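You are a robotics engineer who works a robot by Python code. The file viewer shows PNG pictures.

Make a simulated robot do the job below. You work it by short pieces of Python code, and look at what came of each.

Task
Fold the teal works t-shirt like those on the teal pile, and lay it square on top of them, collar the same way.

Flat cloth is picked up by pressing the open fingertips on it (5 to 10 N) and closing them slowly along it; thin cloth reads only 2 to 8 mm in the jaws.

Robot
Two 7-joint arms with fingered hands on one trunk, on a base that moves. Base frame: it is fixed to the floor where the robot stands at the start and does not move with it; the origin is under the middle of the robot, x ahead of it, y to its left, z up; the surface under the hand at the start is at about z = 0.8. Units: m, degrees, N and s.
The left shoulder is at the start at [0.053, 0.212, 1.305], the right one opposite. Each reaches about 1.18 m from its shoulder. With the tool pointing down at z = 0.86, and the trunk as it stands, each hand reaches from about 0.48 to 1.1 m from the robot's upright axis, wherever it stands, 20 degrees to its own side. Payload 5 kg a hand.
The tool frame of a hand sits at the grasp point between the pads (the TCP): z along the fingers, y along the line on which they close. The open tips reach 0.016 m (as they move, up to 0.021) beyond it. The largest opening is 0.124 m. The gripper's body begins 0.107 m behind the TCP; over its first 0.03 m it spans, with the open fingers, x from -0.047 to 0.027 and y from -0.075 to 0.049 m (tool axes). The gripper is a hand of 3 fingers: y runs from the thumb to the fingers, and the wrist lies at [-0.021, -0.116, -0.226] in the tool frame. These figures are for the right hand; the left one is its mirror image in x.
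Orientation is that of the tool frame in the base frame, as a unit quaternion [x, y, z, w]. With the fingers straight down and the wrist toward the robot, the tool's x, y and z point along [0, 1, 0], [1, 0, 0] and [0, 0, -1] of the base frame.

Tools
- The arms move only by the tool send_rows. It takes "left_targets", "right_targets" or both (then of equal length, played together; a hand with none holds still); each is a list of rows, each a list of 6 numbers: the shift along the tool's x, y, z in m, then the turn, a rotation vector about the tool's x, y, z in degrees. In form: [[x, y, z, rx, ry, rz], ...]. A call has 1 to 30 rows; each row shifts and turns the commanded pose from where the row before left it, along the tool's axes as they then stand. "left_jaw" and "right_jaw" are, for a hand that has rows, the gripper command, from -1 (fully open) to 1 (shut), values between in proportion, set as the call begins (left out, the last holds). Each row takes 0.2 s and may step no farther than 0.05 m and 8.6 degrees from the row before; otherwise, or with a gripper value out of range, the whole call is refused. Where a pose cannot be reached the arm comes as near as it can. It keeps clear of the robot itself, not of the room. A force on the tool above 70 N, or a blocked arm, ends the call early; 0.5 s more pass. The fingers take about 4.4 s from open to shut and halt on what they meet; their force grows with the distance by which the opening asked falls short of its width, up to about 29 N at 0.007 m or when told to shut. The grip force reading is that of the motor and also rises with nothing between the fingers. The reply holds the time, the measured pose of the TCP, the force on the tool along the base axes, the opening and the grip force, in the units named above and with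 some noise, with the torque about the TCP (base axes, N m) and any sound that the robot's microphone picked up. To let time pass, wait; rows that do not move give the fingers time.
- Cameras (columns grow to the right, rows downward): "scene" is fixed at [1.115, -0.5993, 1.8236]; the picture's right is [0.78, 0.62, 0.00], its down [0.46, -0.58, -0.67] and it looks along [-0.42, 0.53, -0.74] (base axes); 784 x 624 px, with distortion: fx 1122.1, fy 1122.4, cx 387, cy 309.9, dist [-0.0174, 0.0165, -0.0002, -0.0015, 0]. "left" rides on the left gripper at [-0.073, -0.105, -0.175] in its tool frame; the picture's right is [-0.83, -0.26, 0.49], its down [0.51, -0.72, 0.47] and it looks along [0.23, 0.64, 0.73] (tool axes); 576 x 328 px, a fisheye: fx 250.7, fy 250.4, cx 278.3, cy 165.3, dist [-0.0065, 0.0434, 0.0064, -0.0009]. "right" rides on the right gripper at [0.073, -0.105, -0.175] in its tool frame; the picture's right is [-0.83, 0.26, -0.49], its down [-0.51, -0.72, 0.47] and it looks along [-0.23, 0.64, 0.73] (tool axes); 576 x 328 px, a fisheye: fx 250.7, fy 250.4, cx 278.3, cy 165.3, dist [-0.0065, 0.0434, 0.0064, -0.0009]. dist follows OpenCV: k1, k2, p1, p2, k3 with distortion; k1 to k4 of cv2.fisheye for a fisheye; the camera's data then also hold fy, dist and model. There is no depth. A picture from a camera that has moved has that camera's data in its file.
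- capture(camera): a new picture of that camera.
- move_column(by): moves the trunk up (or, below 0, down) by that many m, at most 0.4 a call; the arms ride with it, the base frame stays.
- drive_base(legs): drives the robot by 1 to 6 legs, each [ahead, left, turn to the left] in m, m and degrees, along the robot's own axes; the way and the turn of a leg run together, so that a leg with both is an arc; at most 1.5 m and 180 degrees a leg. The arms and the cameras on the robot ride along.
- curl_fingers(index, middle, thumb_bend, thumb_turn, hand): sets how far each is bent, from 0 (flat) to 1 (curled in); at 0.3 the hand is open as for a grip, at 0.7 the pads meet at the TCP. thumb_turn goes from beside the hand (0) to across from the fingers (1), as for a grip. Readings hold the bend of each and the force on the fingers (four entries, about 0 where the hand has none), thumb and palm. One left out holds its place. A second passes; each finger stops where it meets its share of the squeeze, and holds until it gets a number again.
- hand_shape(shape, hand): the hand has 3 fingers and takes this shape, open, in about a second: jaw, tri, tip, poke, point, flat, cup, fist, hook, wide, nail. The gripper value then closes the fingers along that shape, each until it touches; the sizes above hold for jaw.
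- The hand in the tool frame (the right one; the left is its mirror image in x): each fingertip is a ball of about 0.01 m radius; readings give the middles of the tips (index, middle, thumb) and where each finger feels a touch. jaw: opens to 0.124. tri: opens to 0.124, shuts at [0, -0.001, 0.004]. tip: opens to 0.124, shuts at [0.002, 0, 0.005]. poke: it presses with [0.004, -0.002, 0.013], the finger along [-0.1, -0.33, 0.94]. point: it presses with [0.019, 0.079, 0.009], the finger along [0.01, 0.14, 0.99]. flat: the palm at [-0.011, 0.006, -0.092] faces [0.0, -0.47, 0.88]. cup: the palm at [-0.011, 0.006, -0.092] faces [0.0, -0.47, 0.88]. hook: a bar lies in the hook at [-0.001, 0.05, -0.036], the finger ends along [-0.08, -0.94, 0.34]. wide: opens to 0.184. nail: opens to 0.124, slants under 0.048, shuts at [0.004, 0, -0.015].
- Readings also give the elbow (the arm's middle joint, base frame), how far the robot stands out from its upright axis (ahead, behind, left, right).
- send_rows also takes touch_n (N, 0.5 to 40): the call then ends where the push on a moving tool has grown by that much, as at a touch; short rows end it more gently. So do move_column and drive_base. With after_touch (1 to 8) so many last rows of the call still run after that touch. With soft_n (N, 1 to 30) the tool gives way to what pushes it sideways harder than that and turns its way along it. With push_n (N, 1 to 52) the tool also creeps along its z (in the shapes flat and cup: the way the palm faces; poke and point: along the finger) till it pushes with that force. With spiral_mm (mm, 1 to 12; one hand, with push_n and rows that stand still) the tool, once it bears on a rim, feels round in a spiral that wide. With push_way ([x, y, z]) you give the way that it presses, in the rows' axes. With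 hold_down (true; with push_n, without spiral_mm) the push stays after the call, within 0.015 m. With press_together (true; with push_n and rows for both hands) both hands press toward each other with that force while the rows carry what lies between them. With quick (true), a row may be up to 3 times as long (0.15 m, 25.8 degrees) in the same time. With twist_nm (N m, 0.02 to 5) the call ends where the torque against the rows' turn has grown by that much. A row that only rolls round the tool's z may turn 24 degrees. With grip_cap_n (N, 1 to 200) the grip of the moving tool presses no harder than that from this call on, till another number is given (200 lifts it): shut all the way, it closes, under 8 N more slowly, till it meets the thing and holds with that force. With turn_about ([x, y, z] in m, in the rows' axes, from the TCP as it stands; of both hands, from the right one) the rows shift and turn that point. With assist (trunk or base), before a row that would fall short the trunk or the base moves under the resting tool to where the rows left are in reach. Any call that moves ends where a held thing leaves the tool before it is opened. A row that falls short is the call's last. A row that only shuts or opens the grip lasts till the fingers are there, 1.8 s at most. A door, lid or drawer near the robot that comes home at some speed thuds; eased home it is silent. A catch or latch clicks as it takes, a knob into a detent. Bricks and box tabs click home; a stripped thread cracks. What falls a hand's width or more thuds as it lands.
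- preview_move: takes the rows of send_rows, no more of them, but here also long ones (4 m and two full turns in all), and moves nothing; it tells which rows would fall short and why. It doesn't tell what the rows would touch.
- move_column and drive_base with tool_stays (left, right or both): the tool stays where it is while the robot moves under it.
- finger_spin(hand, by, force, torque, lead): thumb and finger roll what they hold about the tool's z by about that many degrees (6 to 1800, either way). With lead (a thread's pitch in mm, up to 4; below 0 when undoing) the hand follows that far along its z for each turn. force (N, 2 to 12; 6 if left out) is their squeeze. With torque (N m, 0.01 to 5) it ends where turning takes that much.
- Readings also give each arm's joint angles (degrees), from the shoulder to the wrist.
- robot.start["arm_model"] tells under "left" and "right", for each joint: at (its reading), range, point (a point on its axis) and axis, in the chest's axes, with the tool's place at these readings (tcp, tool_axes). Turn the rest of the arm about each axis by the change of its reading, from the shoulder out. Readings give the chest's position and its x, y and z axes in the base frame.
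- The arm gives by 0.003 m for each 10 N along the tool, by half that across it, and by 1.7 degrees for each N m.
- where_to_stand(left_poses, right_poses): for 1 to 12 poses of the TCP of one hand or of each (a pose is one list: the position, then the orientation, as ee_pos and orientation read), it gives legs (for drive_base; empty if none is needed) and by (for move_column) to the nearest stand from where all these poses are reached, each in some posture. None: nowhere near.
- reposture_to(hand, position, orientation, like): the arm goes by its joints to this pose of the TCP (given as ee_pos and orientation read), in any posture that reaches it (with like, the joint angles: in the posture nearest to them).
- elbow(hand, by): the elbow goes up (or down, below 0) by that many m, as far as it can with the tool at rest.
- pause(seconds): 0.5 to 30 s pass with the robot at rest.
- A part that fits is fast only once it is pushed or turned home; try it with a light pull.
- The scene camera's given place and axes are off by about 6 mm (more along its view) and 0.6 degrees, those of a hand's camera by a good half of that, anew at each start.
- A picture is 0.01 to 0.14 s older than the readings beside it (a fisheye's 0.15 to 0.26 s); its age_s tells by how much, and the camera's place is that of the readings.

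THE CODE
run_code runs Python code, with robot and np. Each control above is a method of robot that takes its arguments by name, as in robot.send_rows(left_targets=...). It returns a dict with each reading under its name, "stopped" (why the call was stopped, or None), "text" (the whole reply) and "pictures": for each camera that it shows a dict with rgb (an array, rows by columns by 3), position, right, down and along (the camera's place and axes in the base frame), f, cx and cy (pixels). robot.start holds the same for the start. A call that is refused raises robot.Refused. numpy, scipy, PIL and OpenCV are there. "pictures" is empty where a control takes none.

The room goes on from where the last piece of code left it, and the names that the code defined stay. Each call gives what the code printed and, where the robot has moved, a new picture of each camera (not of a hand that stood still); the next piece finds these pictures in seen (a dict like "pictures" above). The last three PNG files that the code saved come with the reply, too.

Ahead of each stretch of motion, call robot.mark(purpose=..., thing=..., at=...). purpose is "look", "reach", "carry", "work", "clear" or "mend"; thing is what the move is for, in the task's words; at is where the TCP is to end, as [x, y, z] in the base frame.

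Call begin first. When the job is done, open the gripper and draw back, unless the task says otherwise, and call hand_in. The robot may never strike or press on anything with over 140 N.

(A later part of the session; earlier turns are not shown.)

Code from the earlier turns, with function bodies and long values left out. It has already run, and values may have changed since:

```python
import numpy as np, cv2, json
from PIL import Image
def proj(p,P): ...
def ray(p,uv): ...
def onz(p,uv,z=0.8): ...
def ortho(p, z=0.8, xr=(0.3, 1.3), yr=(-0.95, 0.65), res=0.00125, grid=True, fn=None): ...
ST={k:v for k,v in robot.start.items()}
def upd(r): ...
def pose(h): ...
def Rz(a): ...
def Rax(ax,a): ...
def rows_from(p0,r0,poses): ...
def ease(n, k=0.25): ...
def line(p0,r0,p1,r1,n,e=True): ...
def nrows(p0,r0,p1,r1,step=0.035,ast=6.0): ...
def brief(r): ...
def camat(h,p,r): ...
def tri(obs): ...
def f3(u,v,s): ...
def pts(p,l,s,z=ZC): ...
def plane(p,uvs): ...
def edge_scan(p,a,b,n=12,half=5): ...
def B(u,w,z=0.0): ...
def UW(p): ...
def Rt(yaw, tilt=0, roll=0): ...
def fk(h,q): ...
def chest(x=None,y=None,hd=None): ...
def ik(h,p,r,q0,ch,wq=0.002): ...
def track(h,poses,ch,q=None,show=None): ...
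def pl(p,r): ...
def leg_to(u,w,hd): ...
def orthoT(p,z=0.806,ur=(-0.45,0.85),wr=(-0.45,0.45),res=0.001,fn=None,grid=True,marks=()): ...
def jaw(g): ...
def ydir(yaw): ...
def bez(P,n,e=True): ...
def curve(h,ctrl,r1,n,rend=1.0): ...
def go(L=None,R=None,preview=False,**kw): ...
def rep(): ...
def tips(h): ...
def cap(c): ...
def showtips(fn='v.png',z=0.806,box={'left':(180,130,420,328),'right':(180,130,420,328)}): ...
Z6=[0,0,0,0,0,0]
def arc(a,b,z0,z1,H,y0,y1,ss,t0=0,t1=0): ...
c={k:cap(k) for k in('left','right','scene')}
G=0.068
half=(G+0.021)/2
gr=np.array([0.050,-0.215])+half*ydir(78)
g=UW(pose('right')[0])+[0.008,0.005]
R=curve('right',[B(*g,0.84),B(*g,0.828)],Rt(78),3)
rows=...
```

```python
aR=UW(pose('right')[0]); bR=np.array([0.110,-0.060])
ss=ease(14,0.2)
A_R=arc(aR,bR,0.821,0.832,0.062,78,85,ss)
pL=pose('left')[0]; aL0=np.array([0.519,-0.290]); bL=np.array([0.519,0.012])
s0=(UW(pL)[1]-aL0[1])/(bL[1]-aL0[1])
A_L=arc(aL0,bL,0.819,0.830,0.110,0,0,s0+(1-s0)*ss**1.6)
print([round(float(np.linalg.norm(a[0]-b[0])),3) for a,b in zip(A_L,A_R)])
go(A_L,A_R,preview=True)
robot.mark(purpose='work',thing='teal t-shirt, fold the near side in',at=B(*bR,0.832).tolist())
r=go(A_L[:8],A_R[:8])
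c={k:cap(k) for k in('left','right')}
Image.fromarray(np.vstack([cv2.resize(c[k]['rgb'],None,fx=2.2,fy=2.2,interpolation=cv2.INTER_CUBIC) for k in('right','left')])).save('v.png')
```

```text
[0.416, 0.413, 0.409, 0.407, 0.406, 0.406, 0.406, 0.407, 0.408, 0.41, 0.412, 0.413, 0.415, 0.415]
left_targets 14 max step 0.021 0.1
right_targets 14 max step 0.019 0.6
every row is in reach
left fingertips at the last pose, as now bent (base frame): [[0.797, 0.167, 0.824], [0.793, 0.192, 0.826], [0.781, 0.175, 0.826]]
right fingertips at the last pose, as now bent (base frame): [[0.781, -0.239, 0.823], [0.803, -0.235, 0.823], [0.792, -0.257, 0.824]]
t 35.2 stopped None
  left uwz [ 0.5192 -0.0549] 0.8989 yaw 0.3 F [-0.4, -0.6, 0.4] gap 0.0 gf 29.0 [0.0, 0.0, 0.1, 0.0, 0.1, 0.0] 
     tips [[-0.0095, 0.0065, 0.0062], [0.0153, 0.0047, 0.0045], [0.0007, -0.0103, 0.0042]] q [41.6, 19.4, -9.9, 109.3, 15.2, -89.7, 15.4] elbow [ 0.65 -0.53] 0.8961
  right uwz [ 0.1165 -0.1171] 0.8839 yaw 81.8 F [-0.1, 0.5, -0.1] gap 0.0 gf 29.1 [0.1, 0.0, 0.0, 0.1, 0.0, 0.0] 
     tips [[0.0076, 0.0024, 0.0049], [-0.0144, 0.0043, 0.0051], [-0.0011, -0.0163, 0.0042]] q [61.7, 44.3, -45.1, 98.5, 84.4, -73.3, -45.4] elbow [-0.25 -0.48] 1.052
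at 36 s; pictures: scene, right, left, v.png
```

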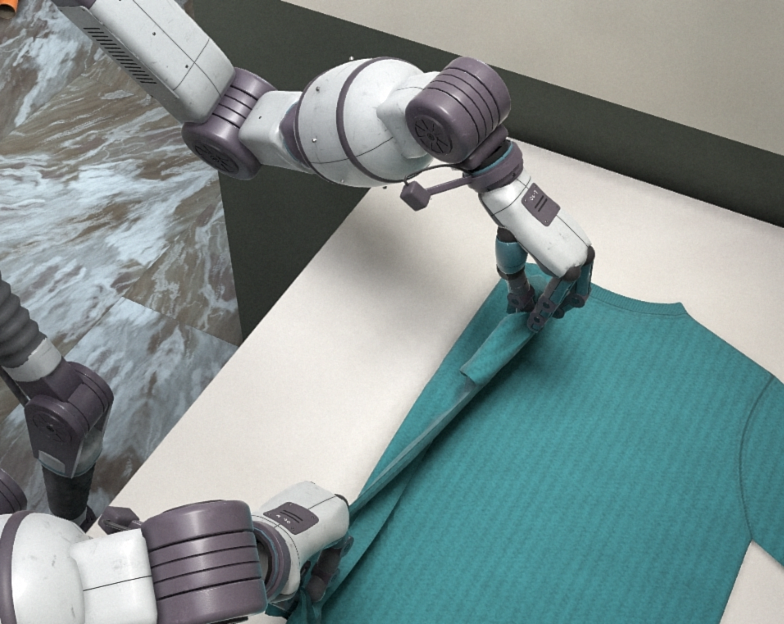

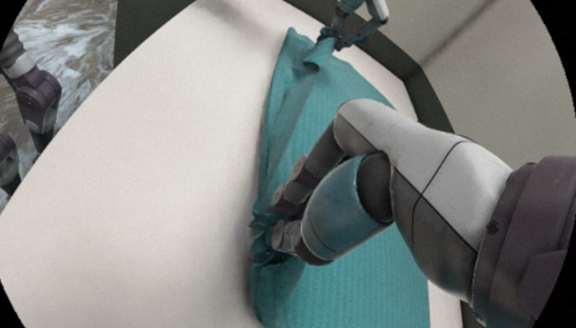

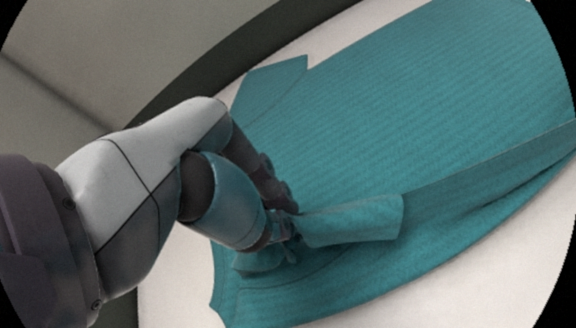

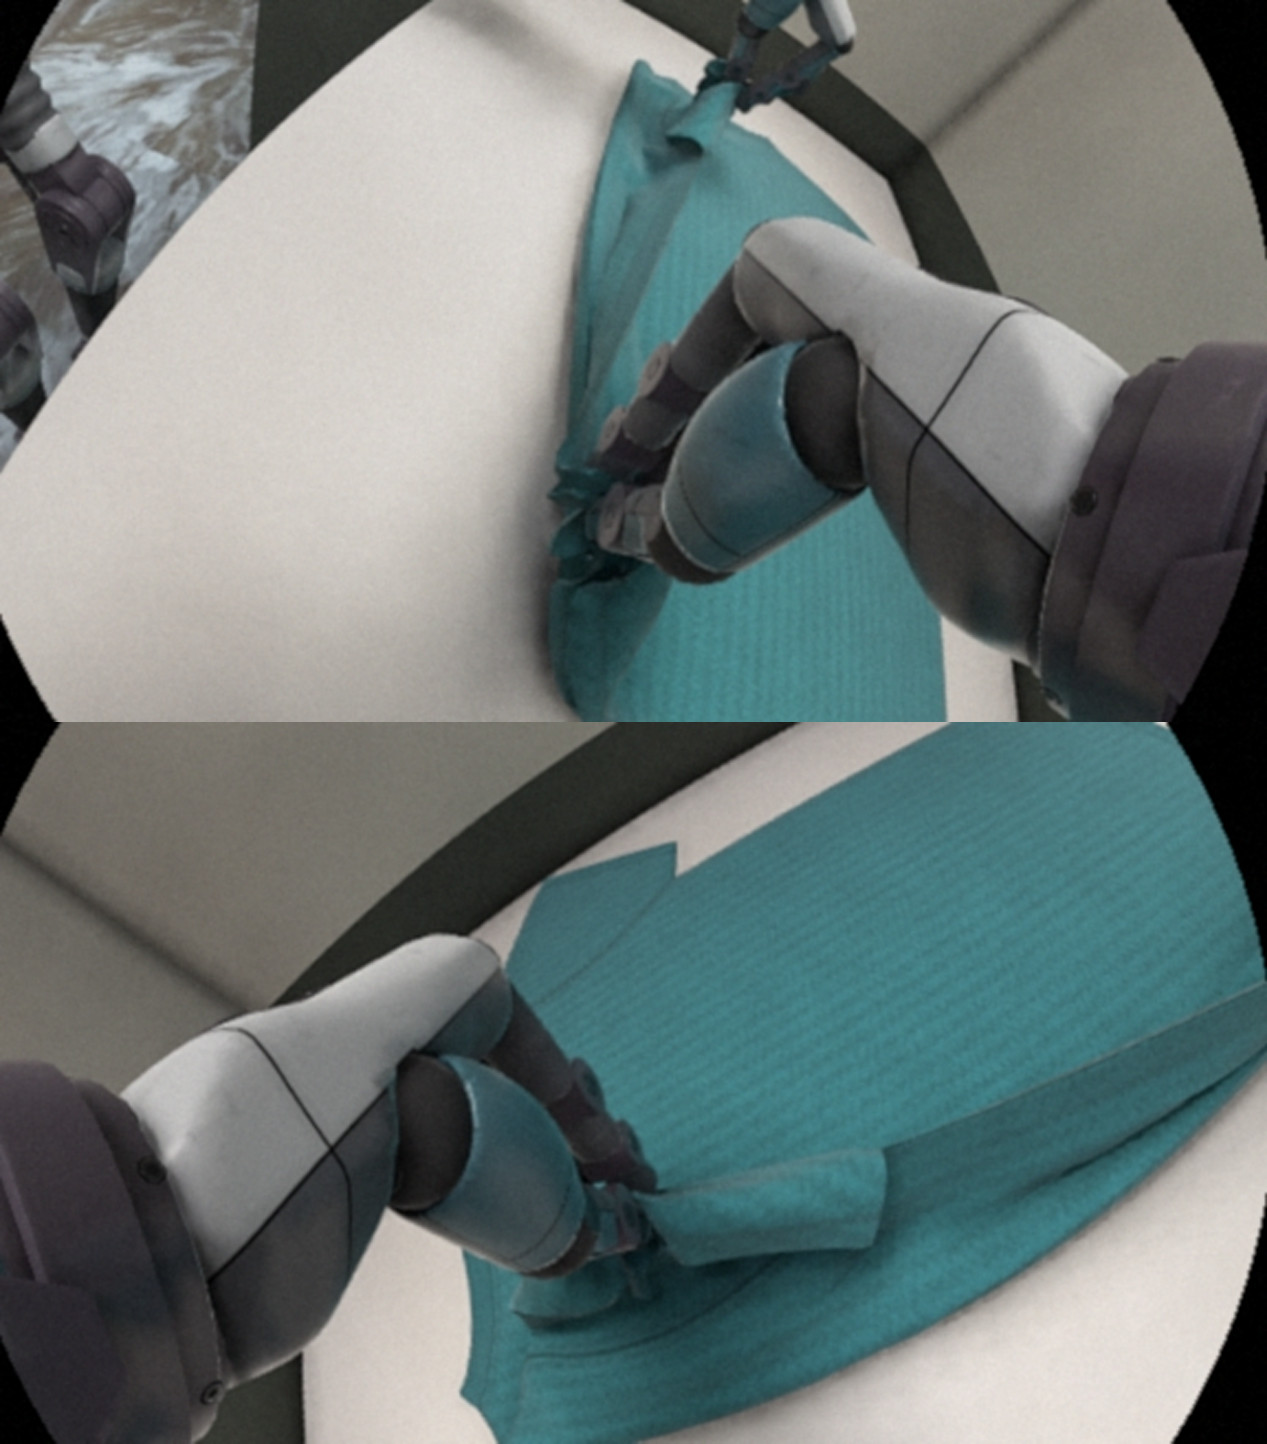

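```python
r=go(A_L[8:],A_R[8:])
def views(ur=(-0.1,0.8),wr=(-0.3,0.42),res=0.0009,z=0.81,cams=('scene','left','right')):
    global C
    C={k:cap(k) for k in cams}
    for k in cams: orthoT(C[k],z=z,ur=ur,wr=wr,res=res,fn=f'o_{k}.png')
views()
```

```text
t 37.3 stopped None
  left uwz [0.5181 0.0118] 0.8299 yaw -0.1 F [-0.9, -0.9, 0.7] gap 0.0 gf 28.7 [0.0, 0.1, 0.0, 0.0, 0.0, 0.1] 
     tips [[-0.0103, 0.0049, 0.0059], [0.0153, 0.0047, 0.0045], [0.0007, -0.0103, 0.0042]] q [44.9, 17.1, -11.8, 94.4, 14.3, -78.6, 12.8] elbow [ 0.63 -0.51] 0.903
  right uwz [ 0.1094 -0.0594] 0.8319 yaw 85.1 F [-0.5, 1.0, 1.3] gap 0.0 gf 29.4 [0.1, 0.0, 0.1, 0.0, 0.1, 0.0] 
     tips [[0.0077, 0.0032, 0.0056], [-0.0144, 0.0043, 0.0051], [-0.0011, -0.0163, 0.0042]] q [64.1, 38.1, -46.6, 83.9, 84.9, -74.3, -57.8] elbow [-0.21 -0.44] 1.0391
at 37 s; pictures: scene, right, left, o_scene.png, o_left.png, o_right.png
```

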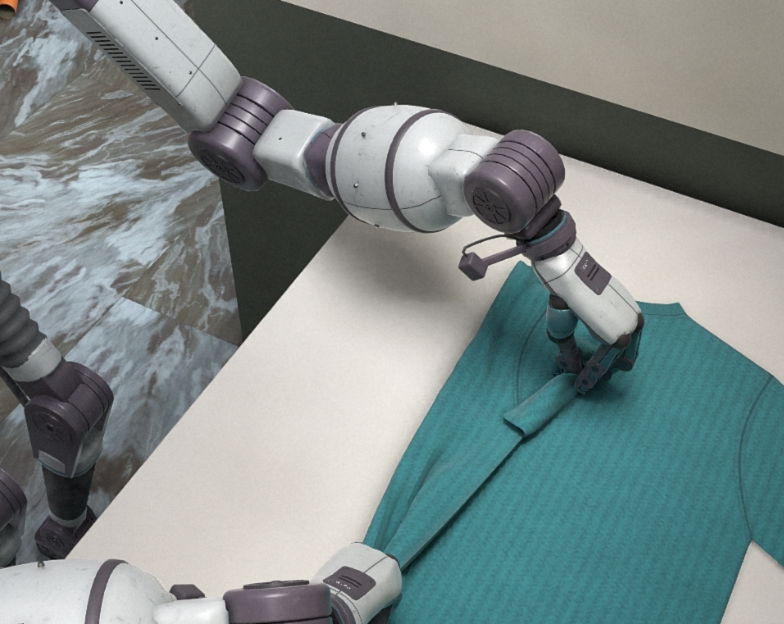

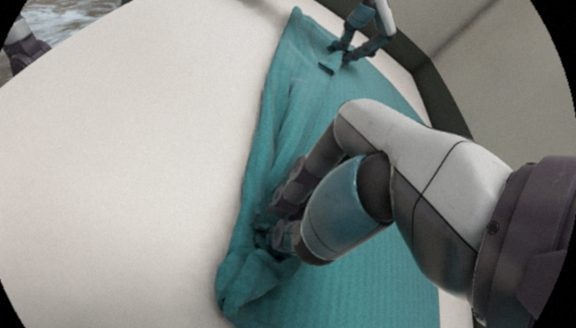

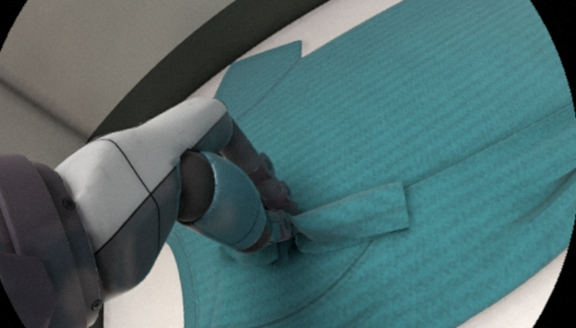

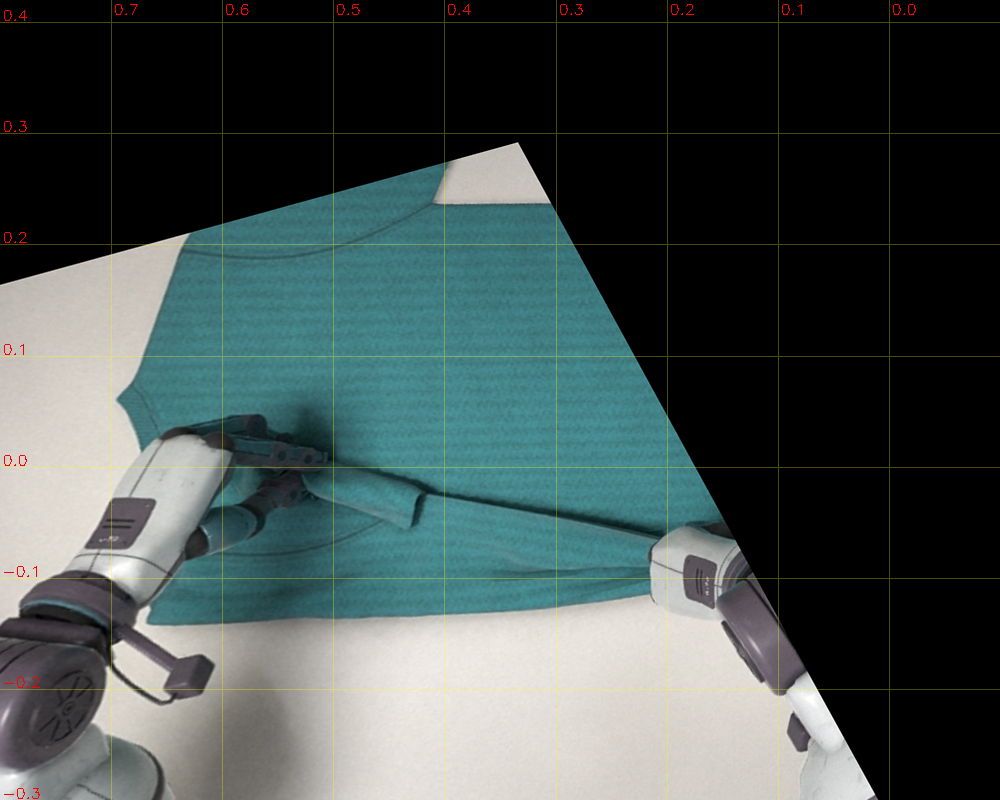

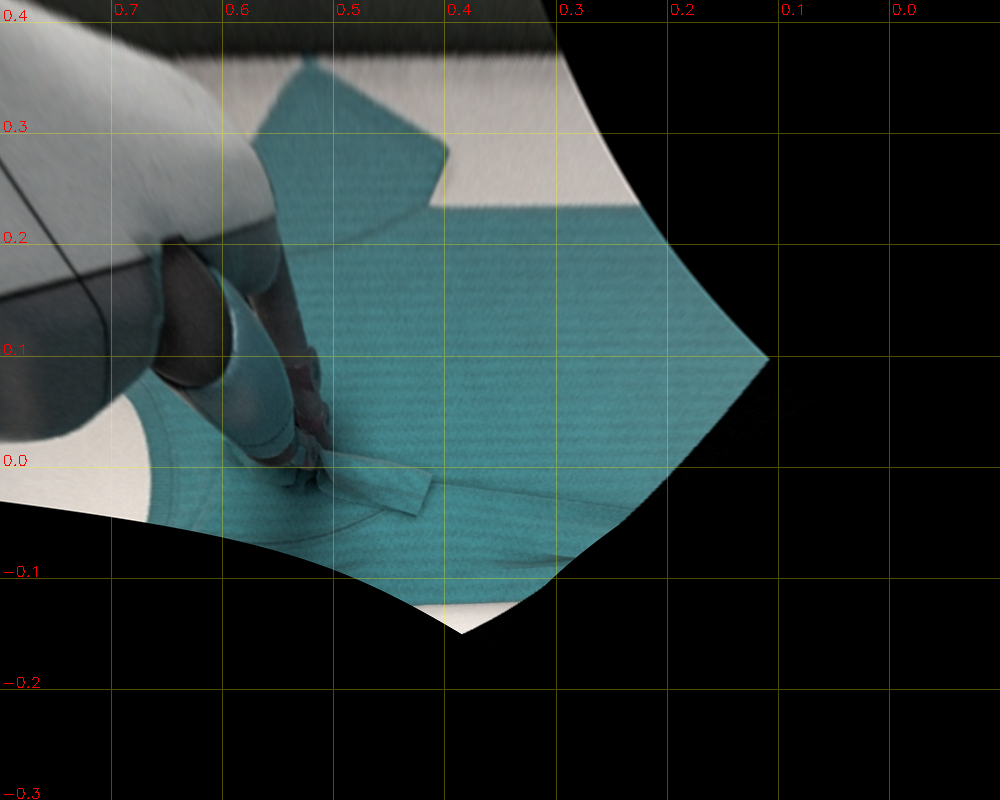

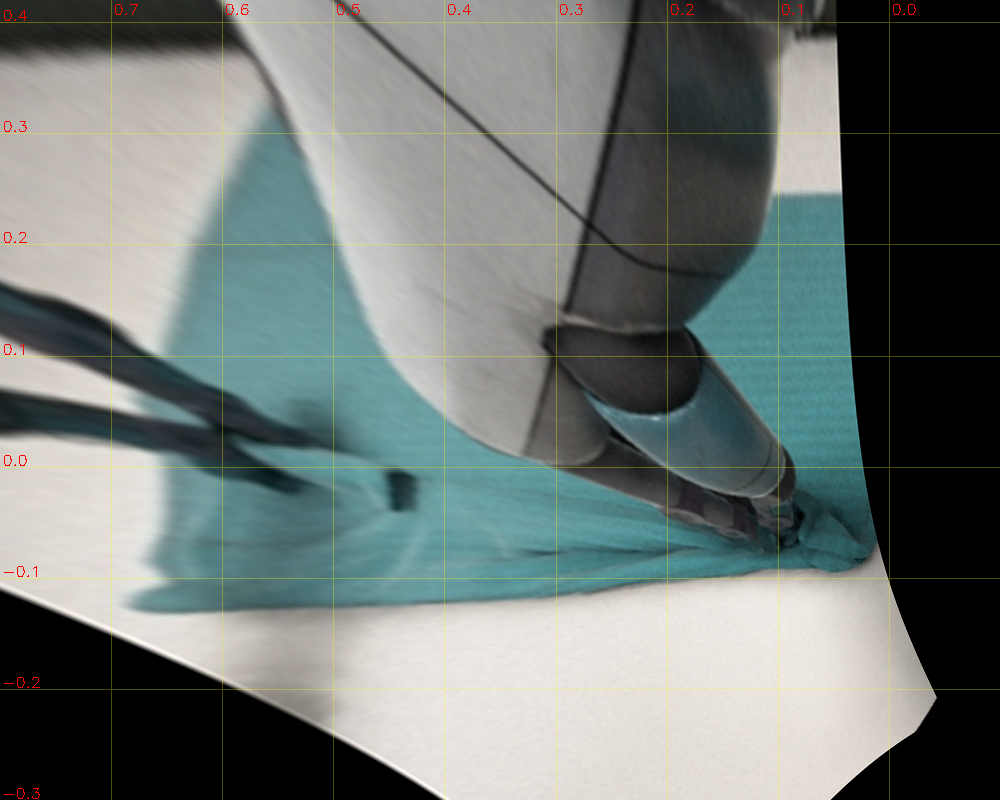

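```python
def avg(cam,n=4):
    cs=[cap(cam) for _ in range(n)]; c=dict(cs[0]); c['rgb']=np.mean([x['rgb'].astype(np.float32) for x in cs],0).round().astype(np.uint8); return c
def zoom(c,box,s=5,gamma=0.7):
    x0,y0,x1,y1=box; im=cv2.resize(c['rgb'][y0:y1,x0:x1],None,fx=s,fy=s,interpolation=cv2.INTER_CUBIC)
    return (255*(im/255.)**gamma).astype(np.uint8)
c=avg('right'); Image.fromarray(zoom(c,(170,90,400,328),5)).save('v.png')
```

```text
at 37 s; pictures: v.png
```

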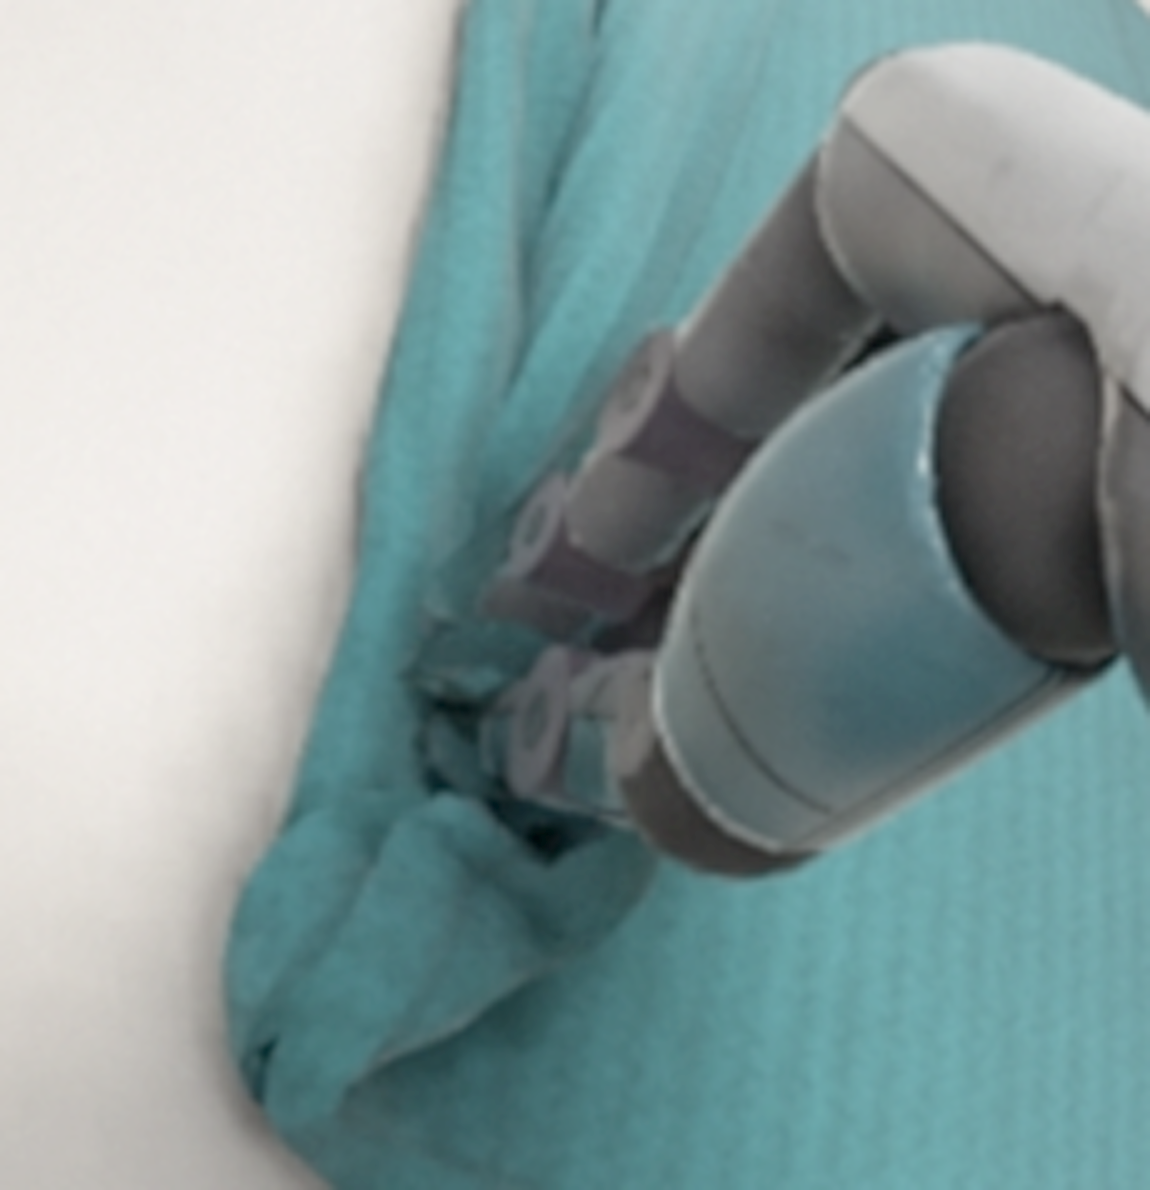

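```python
R=curve('right',[B(0.108,-0.08,0.845),B(0.108,-0.100,0.835)],Rt(85),5)
robot.mark(purpose='work',thing='teal t-shirt, fold the near side in',at=B(0.108,-0.1,0.835).tolist())
r=go(None,R)
views(cams=('right',),ur=(-0.1,0.7),wr=(-0.25,0.2),res=0.0007)
```

```text
t 38.7 stopped None
  left uwz [0.5181 0.0116] 0.8301 yaw -0.1 F [-0.5, -1.6, 0.7] gap 0.0 gf 28.7 [0.1, 0.1, 0.1, 0.0, 0.0, 0.0] 
     tips [[-0.0103, 0.0049, 0.0059], [0.0153, 0.0047, 0.0045], [0.0007, -0.0103, 0.0042]] q [44.9, 17.1, -11.8, 94.6, 14.3, -78.7, 12.9] elbow [ 0.63 -0.51] 0.9009
  right uwz [ 0.1082 -0.1003] 0.8347 yaw 85.1 F [0.5, 1.2, 1.1] gap 0.0 gf 28.4 [0.1, 0.0, 0.1, 0.0, 0.0, 0.0] 
     tips [[0.0077, 0.0032, 0.0056], [-0.0144, 0.0043, 0.0051], [-0.0011, -0.0163, 0.0042]] q [61.0, 42.3, -46.6, 92.1, 84.9, -72.0, -54.3] elbow [-0.23 -0.47] 1.0392
at 39 s; pictures: scene, right, o_right.png
```

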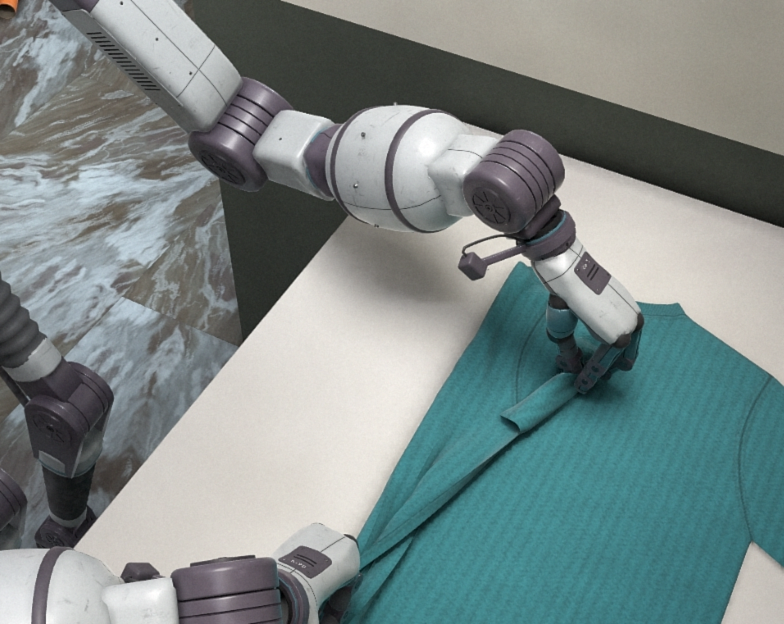

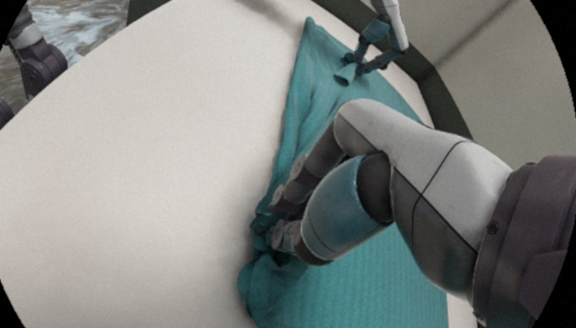

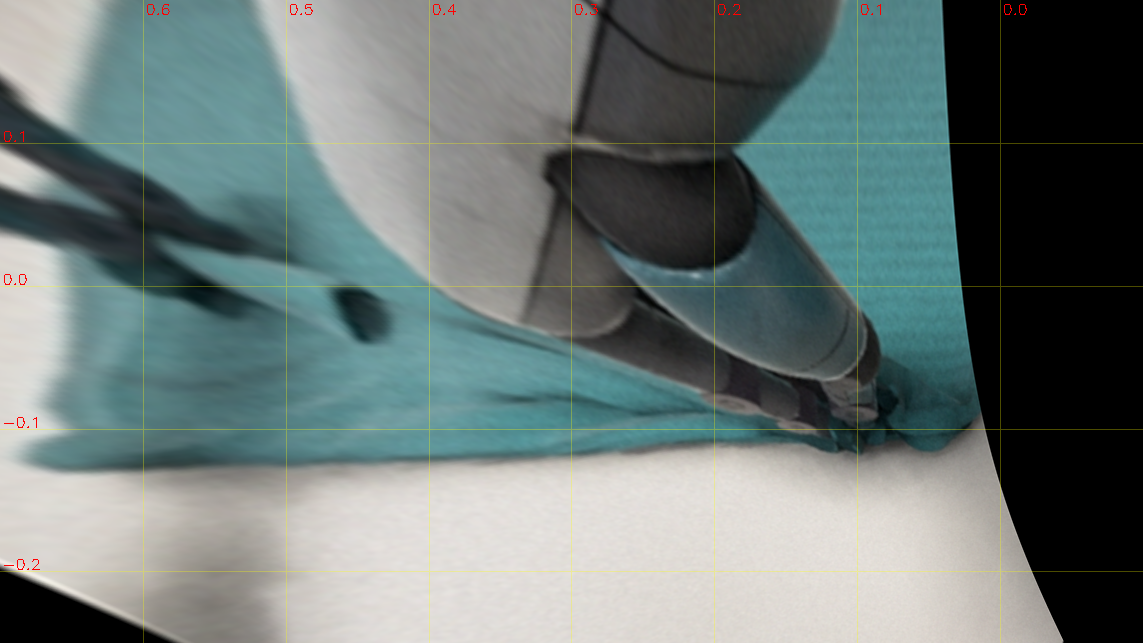

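```python
R=curve('right',[B(0.108,-0.078,0.833)],Rt(85),3)
L=curve('left',[B(0.518,0.02,0.831)],Rt(0),3)
robot.mark(purpose='clear',thing='teal t-shirt, near side',at=B(0.518,0.07,0.9).tolist())
r=go(L,R,left_jaw=jaw(0.068))
R=curve('right',[B(0.095,-0.075,0.833)],Rt(85),6,)
p,rr=R[-1]; R+=line(p,rr,B(0.085,-0.06,0.92),Rt(70),6)
L=curve('left',[B(0.518,0.05,0.835)],Rt(0),5); p,rr=L[-1]; L+=line(p,rr,B(0.518,0.08,0.93),Rt(0),7)
r=go(L,R,right_jaw=jaw(0.068))
views()
```

```text
t 41.0 stopped None
  left uwz [0.5187 0.0201] 0.8306 yaw -0.1 F [0.0, -0.6, 0.0] gap 0.0647 gf 0.1 [0.0, 0.1, 0.0, 0.0, 0.0, 0.0] 
     tips [[-0.0086, 0.0446, 0.0048], [0.0162, 0.0431, 0.0046], [-0.0004, -0.0451, 0.0033]] q [45.9, 16.9, -11.9, 93.2, 14.3, -78.2, 12.6] elbow [ 0.63 -0.5 ] 0.9049
  right uwz [ 0.1075 -0.0778] 0.8336 yaw 84.9 F [-0.3, 0.2, 0.5] gap 0.0 gf 29.0 [0.0, 0.1, 0.0, 0.0, 0.0, 0.1] 
     tips [[0.0077, 0.0032, 0.0056], [-0.0144, 0.0043, 0.0051], [-0.0011, -0.0163, 0.0042]] q [62.8, 40.3, -46.7, 87.8, 85.2, -73.1, -55.9] elbow [-0.22 -0.46] 1.0392
t 43.9 stopped None
  left uwz [0.517  0.0799] 0.93 yaw -0.1 F [-0.1, 0.0, -0.1] gap 0.067 gf 0.0 [0.0, 0.1, 0.0, 0.1, 0.1, 0.1] 
     tips [[-0.0086, 0.0446, 0.0048], [0.0166, 0.044, 0.0058], [-0.0004, -0.0451, 0.0033]] q [57.5, 15.7, -12.4, 88.0, 15.4, -84.5, 11.3] elbow [ 0.61 -0.43] 0.957
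  right uwz [ 0.0848 -0.0596] 0.9195 yaw 69.9 F [0.0, -0.2, -0.2] gap 0.0677 gf 0.1 [0.1, 0.0, 0.0, 0.1, 0.0, 0.1] 
     tips [[0.008, 0.0444, 0.0042], [-0.017, 0.0433, 0.0047], [-0.0002, -0.045, 0.0035]] q [65.2, 44.1, -42.8, 94.1, 81.7, -72.5, -37.5] elbow [-0.25 -0.46] 1.0672
at 44 s; pictures: scene, right, left, o_scene.png, o_left.png, o_right.png
```

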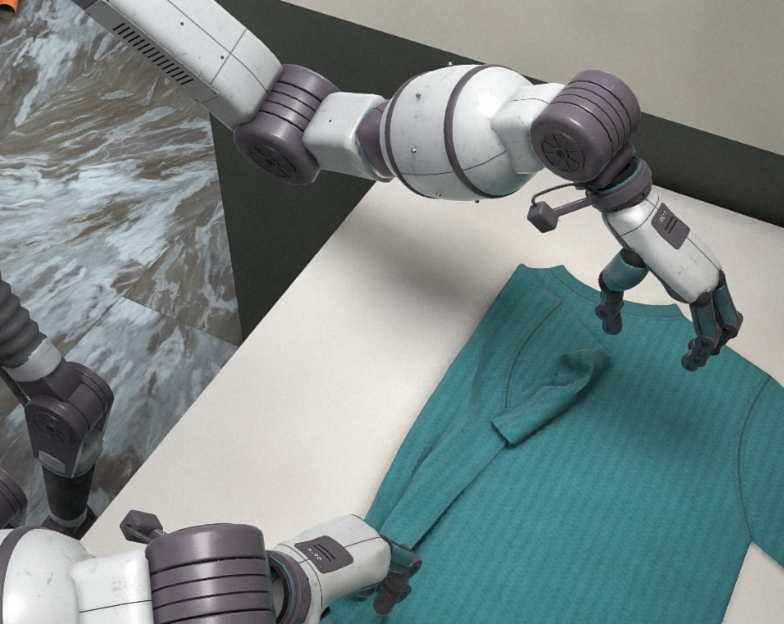

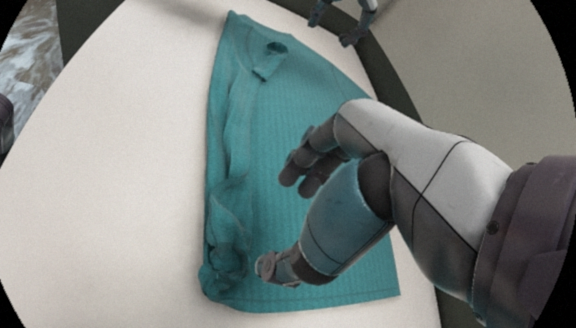

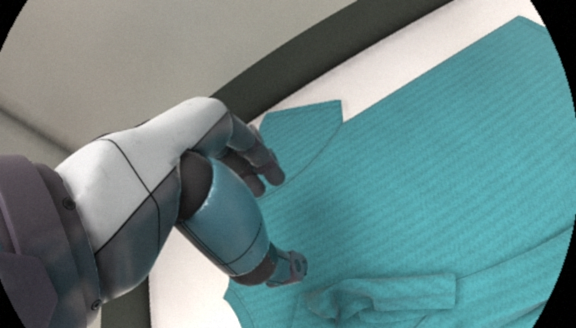

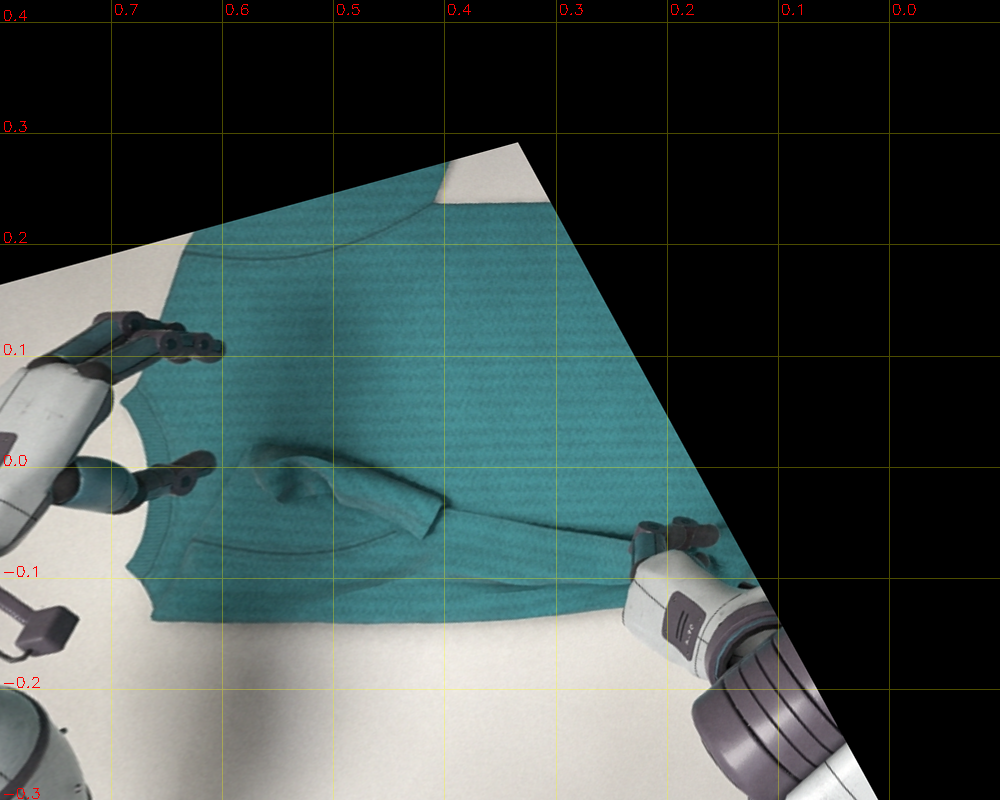

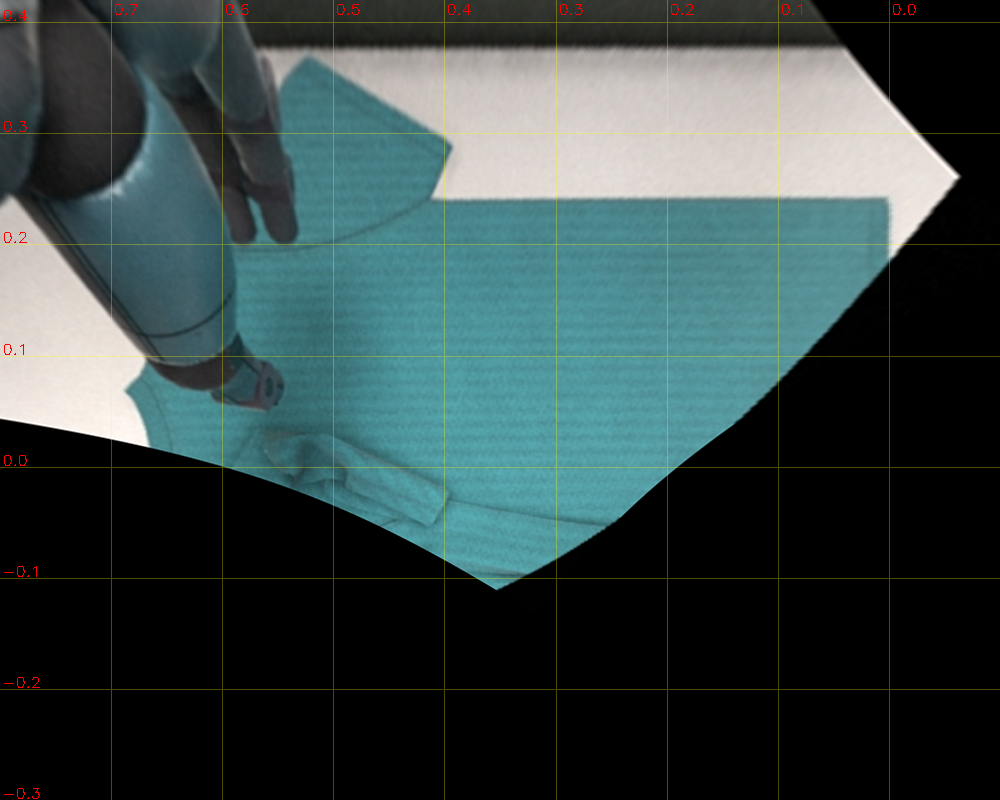

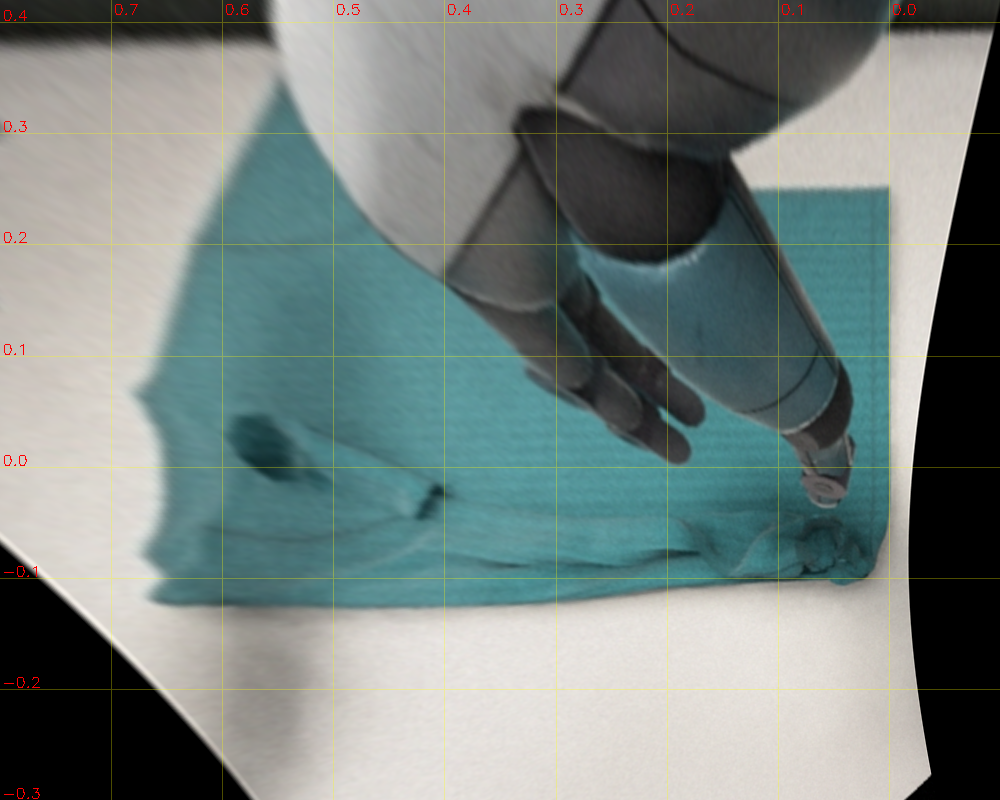

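```python
rep()
c=avg('right'); Image.fromarray(zoom(c,(170,130,330,328),6)).save('v.png')
im=orthoT(c,z=0.812,ur=(-0.05,0.45),wr=(-0.18,0.05),res=0.0004); Image.fromarray((255*(im/255.)**0.7).astype(np.uint8)).save('o.png')
s=avg('scene'); Image.fromarray(zoom(s,(300,240,660,624),3)).save('v2.png')
```

```text
t 43.9 stopped None
  left uwz [0.517  0.0799] 0.93 yaw -0.1 F [-0.1, 0.0, -0.1] gap 0.067 gf 0.0 [0.0, 0.1, 0.0, 0.1, 0.1, 0.1] 
     tips [[-0.0086, 0.0446, 0.0048], [0.0166, 0.044, 0.0058], [-0.0004, -0.0451, 0.0033]] q [57.5, 15.7, -12.4, 88.0, 15.4, -84.5, 11.3] elbow [ 0.61 -0.43] 0.957
  right uwz [ 0.0848 -0.0596] 0.9195 yaw 69.9 F [0.0, -0.2, -0.2] gap 0.0677 gf 0.1 [0.1, 0.0, 0.0, 0.1, 0.0, 0.1] 
     tips [[0.008, 0.0444, 0.0042], [-0.017, 0.0433, 0.0047], [-0.0002, -0.045, 0.0035]] q [65.2, 44.1, -42.8, 94.1, 81.7, -72.5, -37.5] elbow [-0.25 -0.46] 1.0672
at 44 s; pictures: v.png, o.png, v2.png
```

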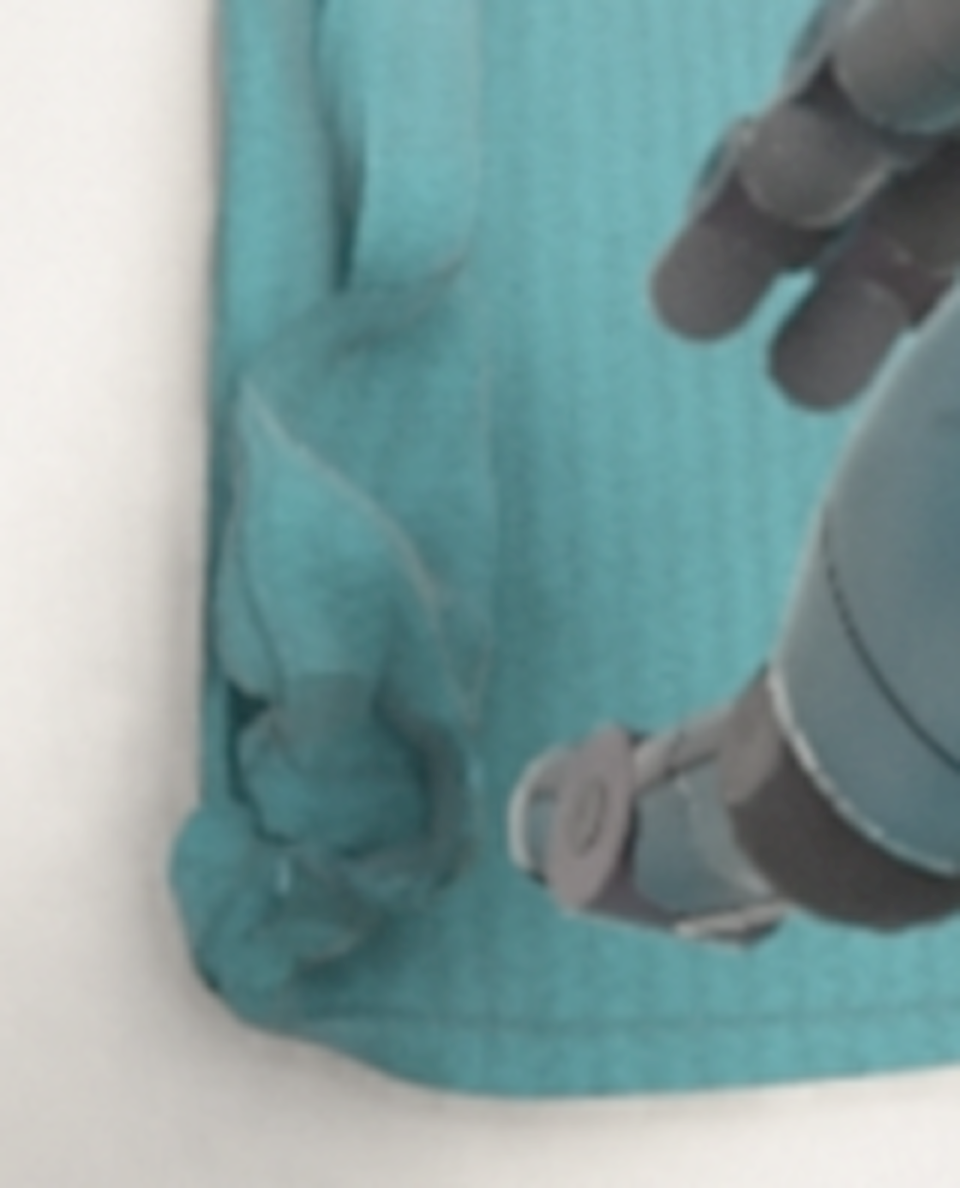

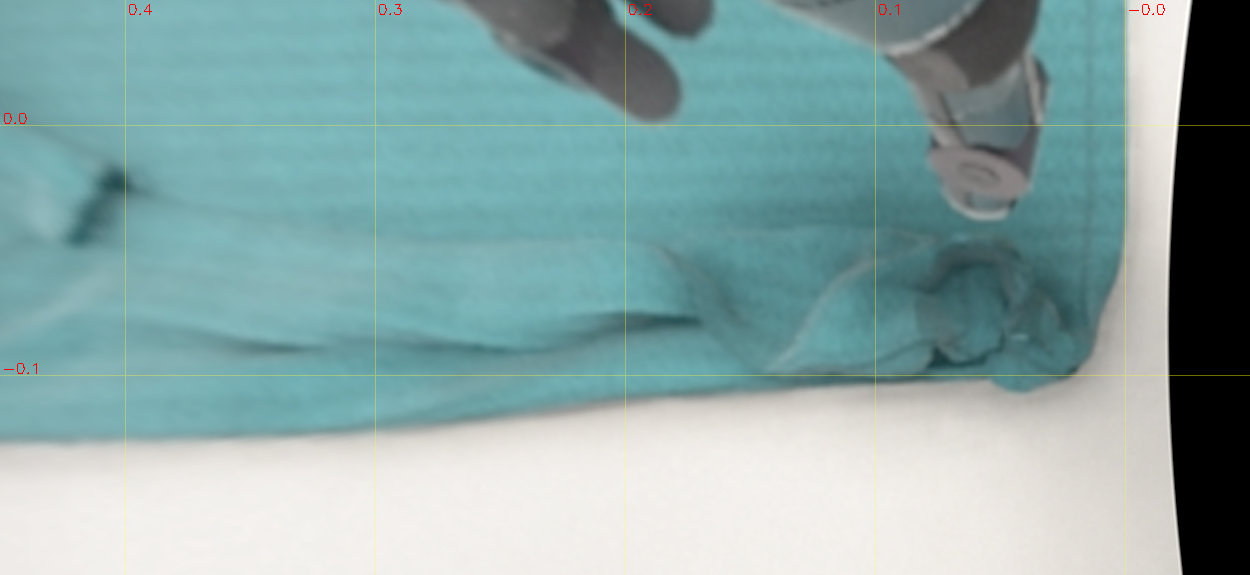

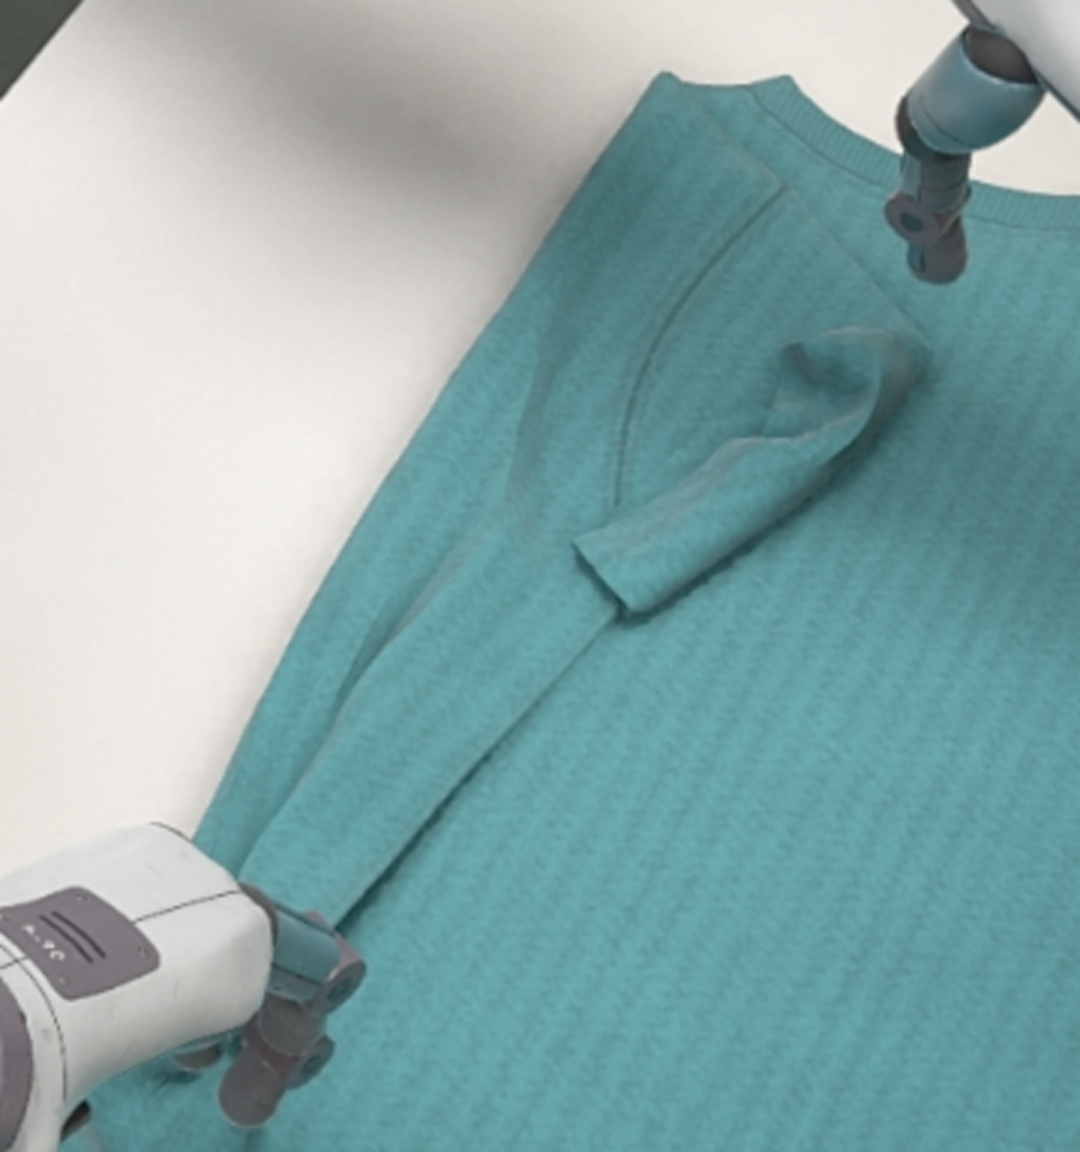

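```python
Pa=c
R=curve('right',[B(0.092,-0.084,0.88),B(0.092,-0.084,0.828)],Rt(86),7)
robot.mark(purpose='mend',thing='teal t-shirt, smooth the near hem corner',at=B(0.065,0.02,0.827).tolist())
r=go(None,R,right_jaw=jaw(0.045))
Pb=avg('right'); Image.fromarray(zoom(Pb,(170,130,400,328),5)).save('v.png')
```

```text
t 45.7 stopped None
  left uwz [0.517  0.0799] 0.9304 yaw -0.1 F [0.1, -0.2, 0.2] gap 0.067 gf 0.0 [0.0, 0.1, 0.0, 0.0, 0.0, 0.1] 
     tips [[-0.0086, 0.0446, 0.0048], [0.0166, 0.044, 0.0058], [-0.0004, -0.0451, 0.0033]] q [57.3, 15.7, -12.4, 87.9, 15.4, -84.3, 11.3] elbow [ 0.61 -0.43] 0.9579
  right uwz [ 0.0912 -0.0843] 0.8287 yaw 86.1 F [0.2, -0.2, 1.1] gap 0.0452 gf 0.1 [0.0, 0.0, 0.0, 0.0, 0.1, 0.0] 
     tips [[0.0085, 0.0323, 0.0049], [-0.0166, 0.0323, 0.0044], [-0.0001, -0.0331, 0.0035]] q [61.6, 41.4, -46.1, 87.8, 86.2, -73.5, -58.5] elbow [-0.23 -0.47] 1.0402
at 46 s; pictures: scene, right, v.png
```

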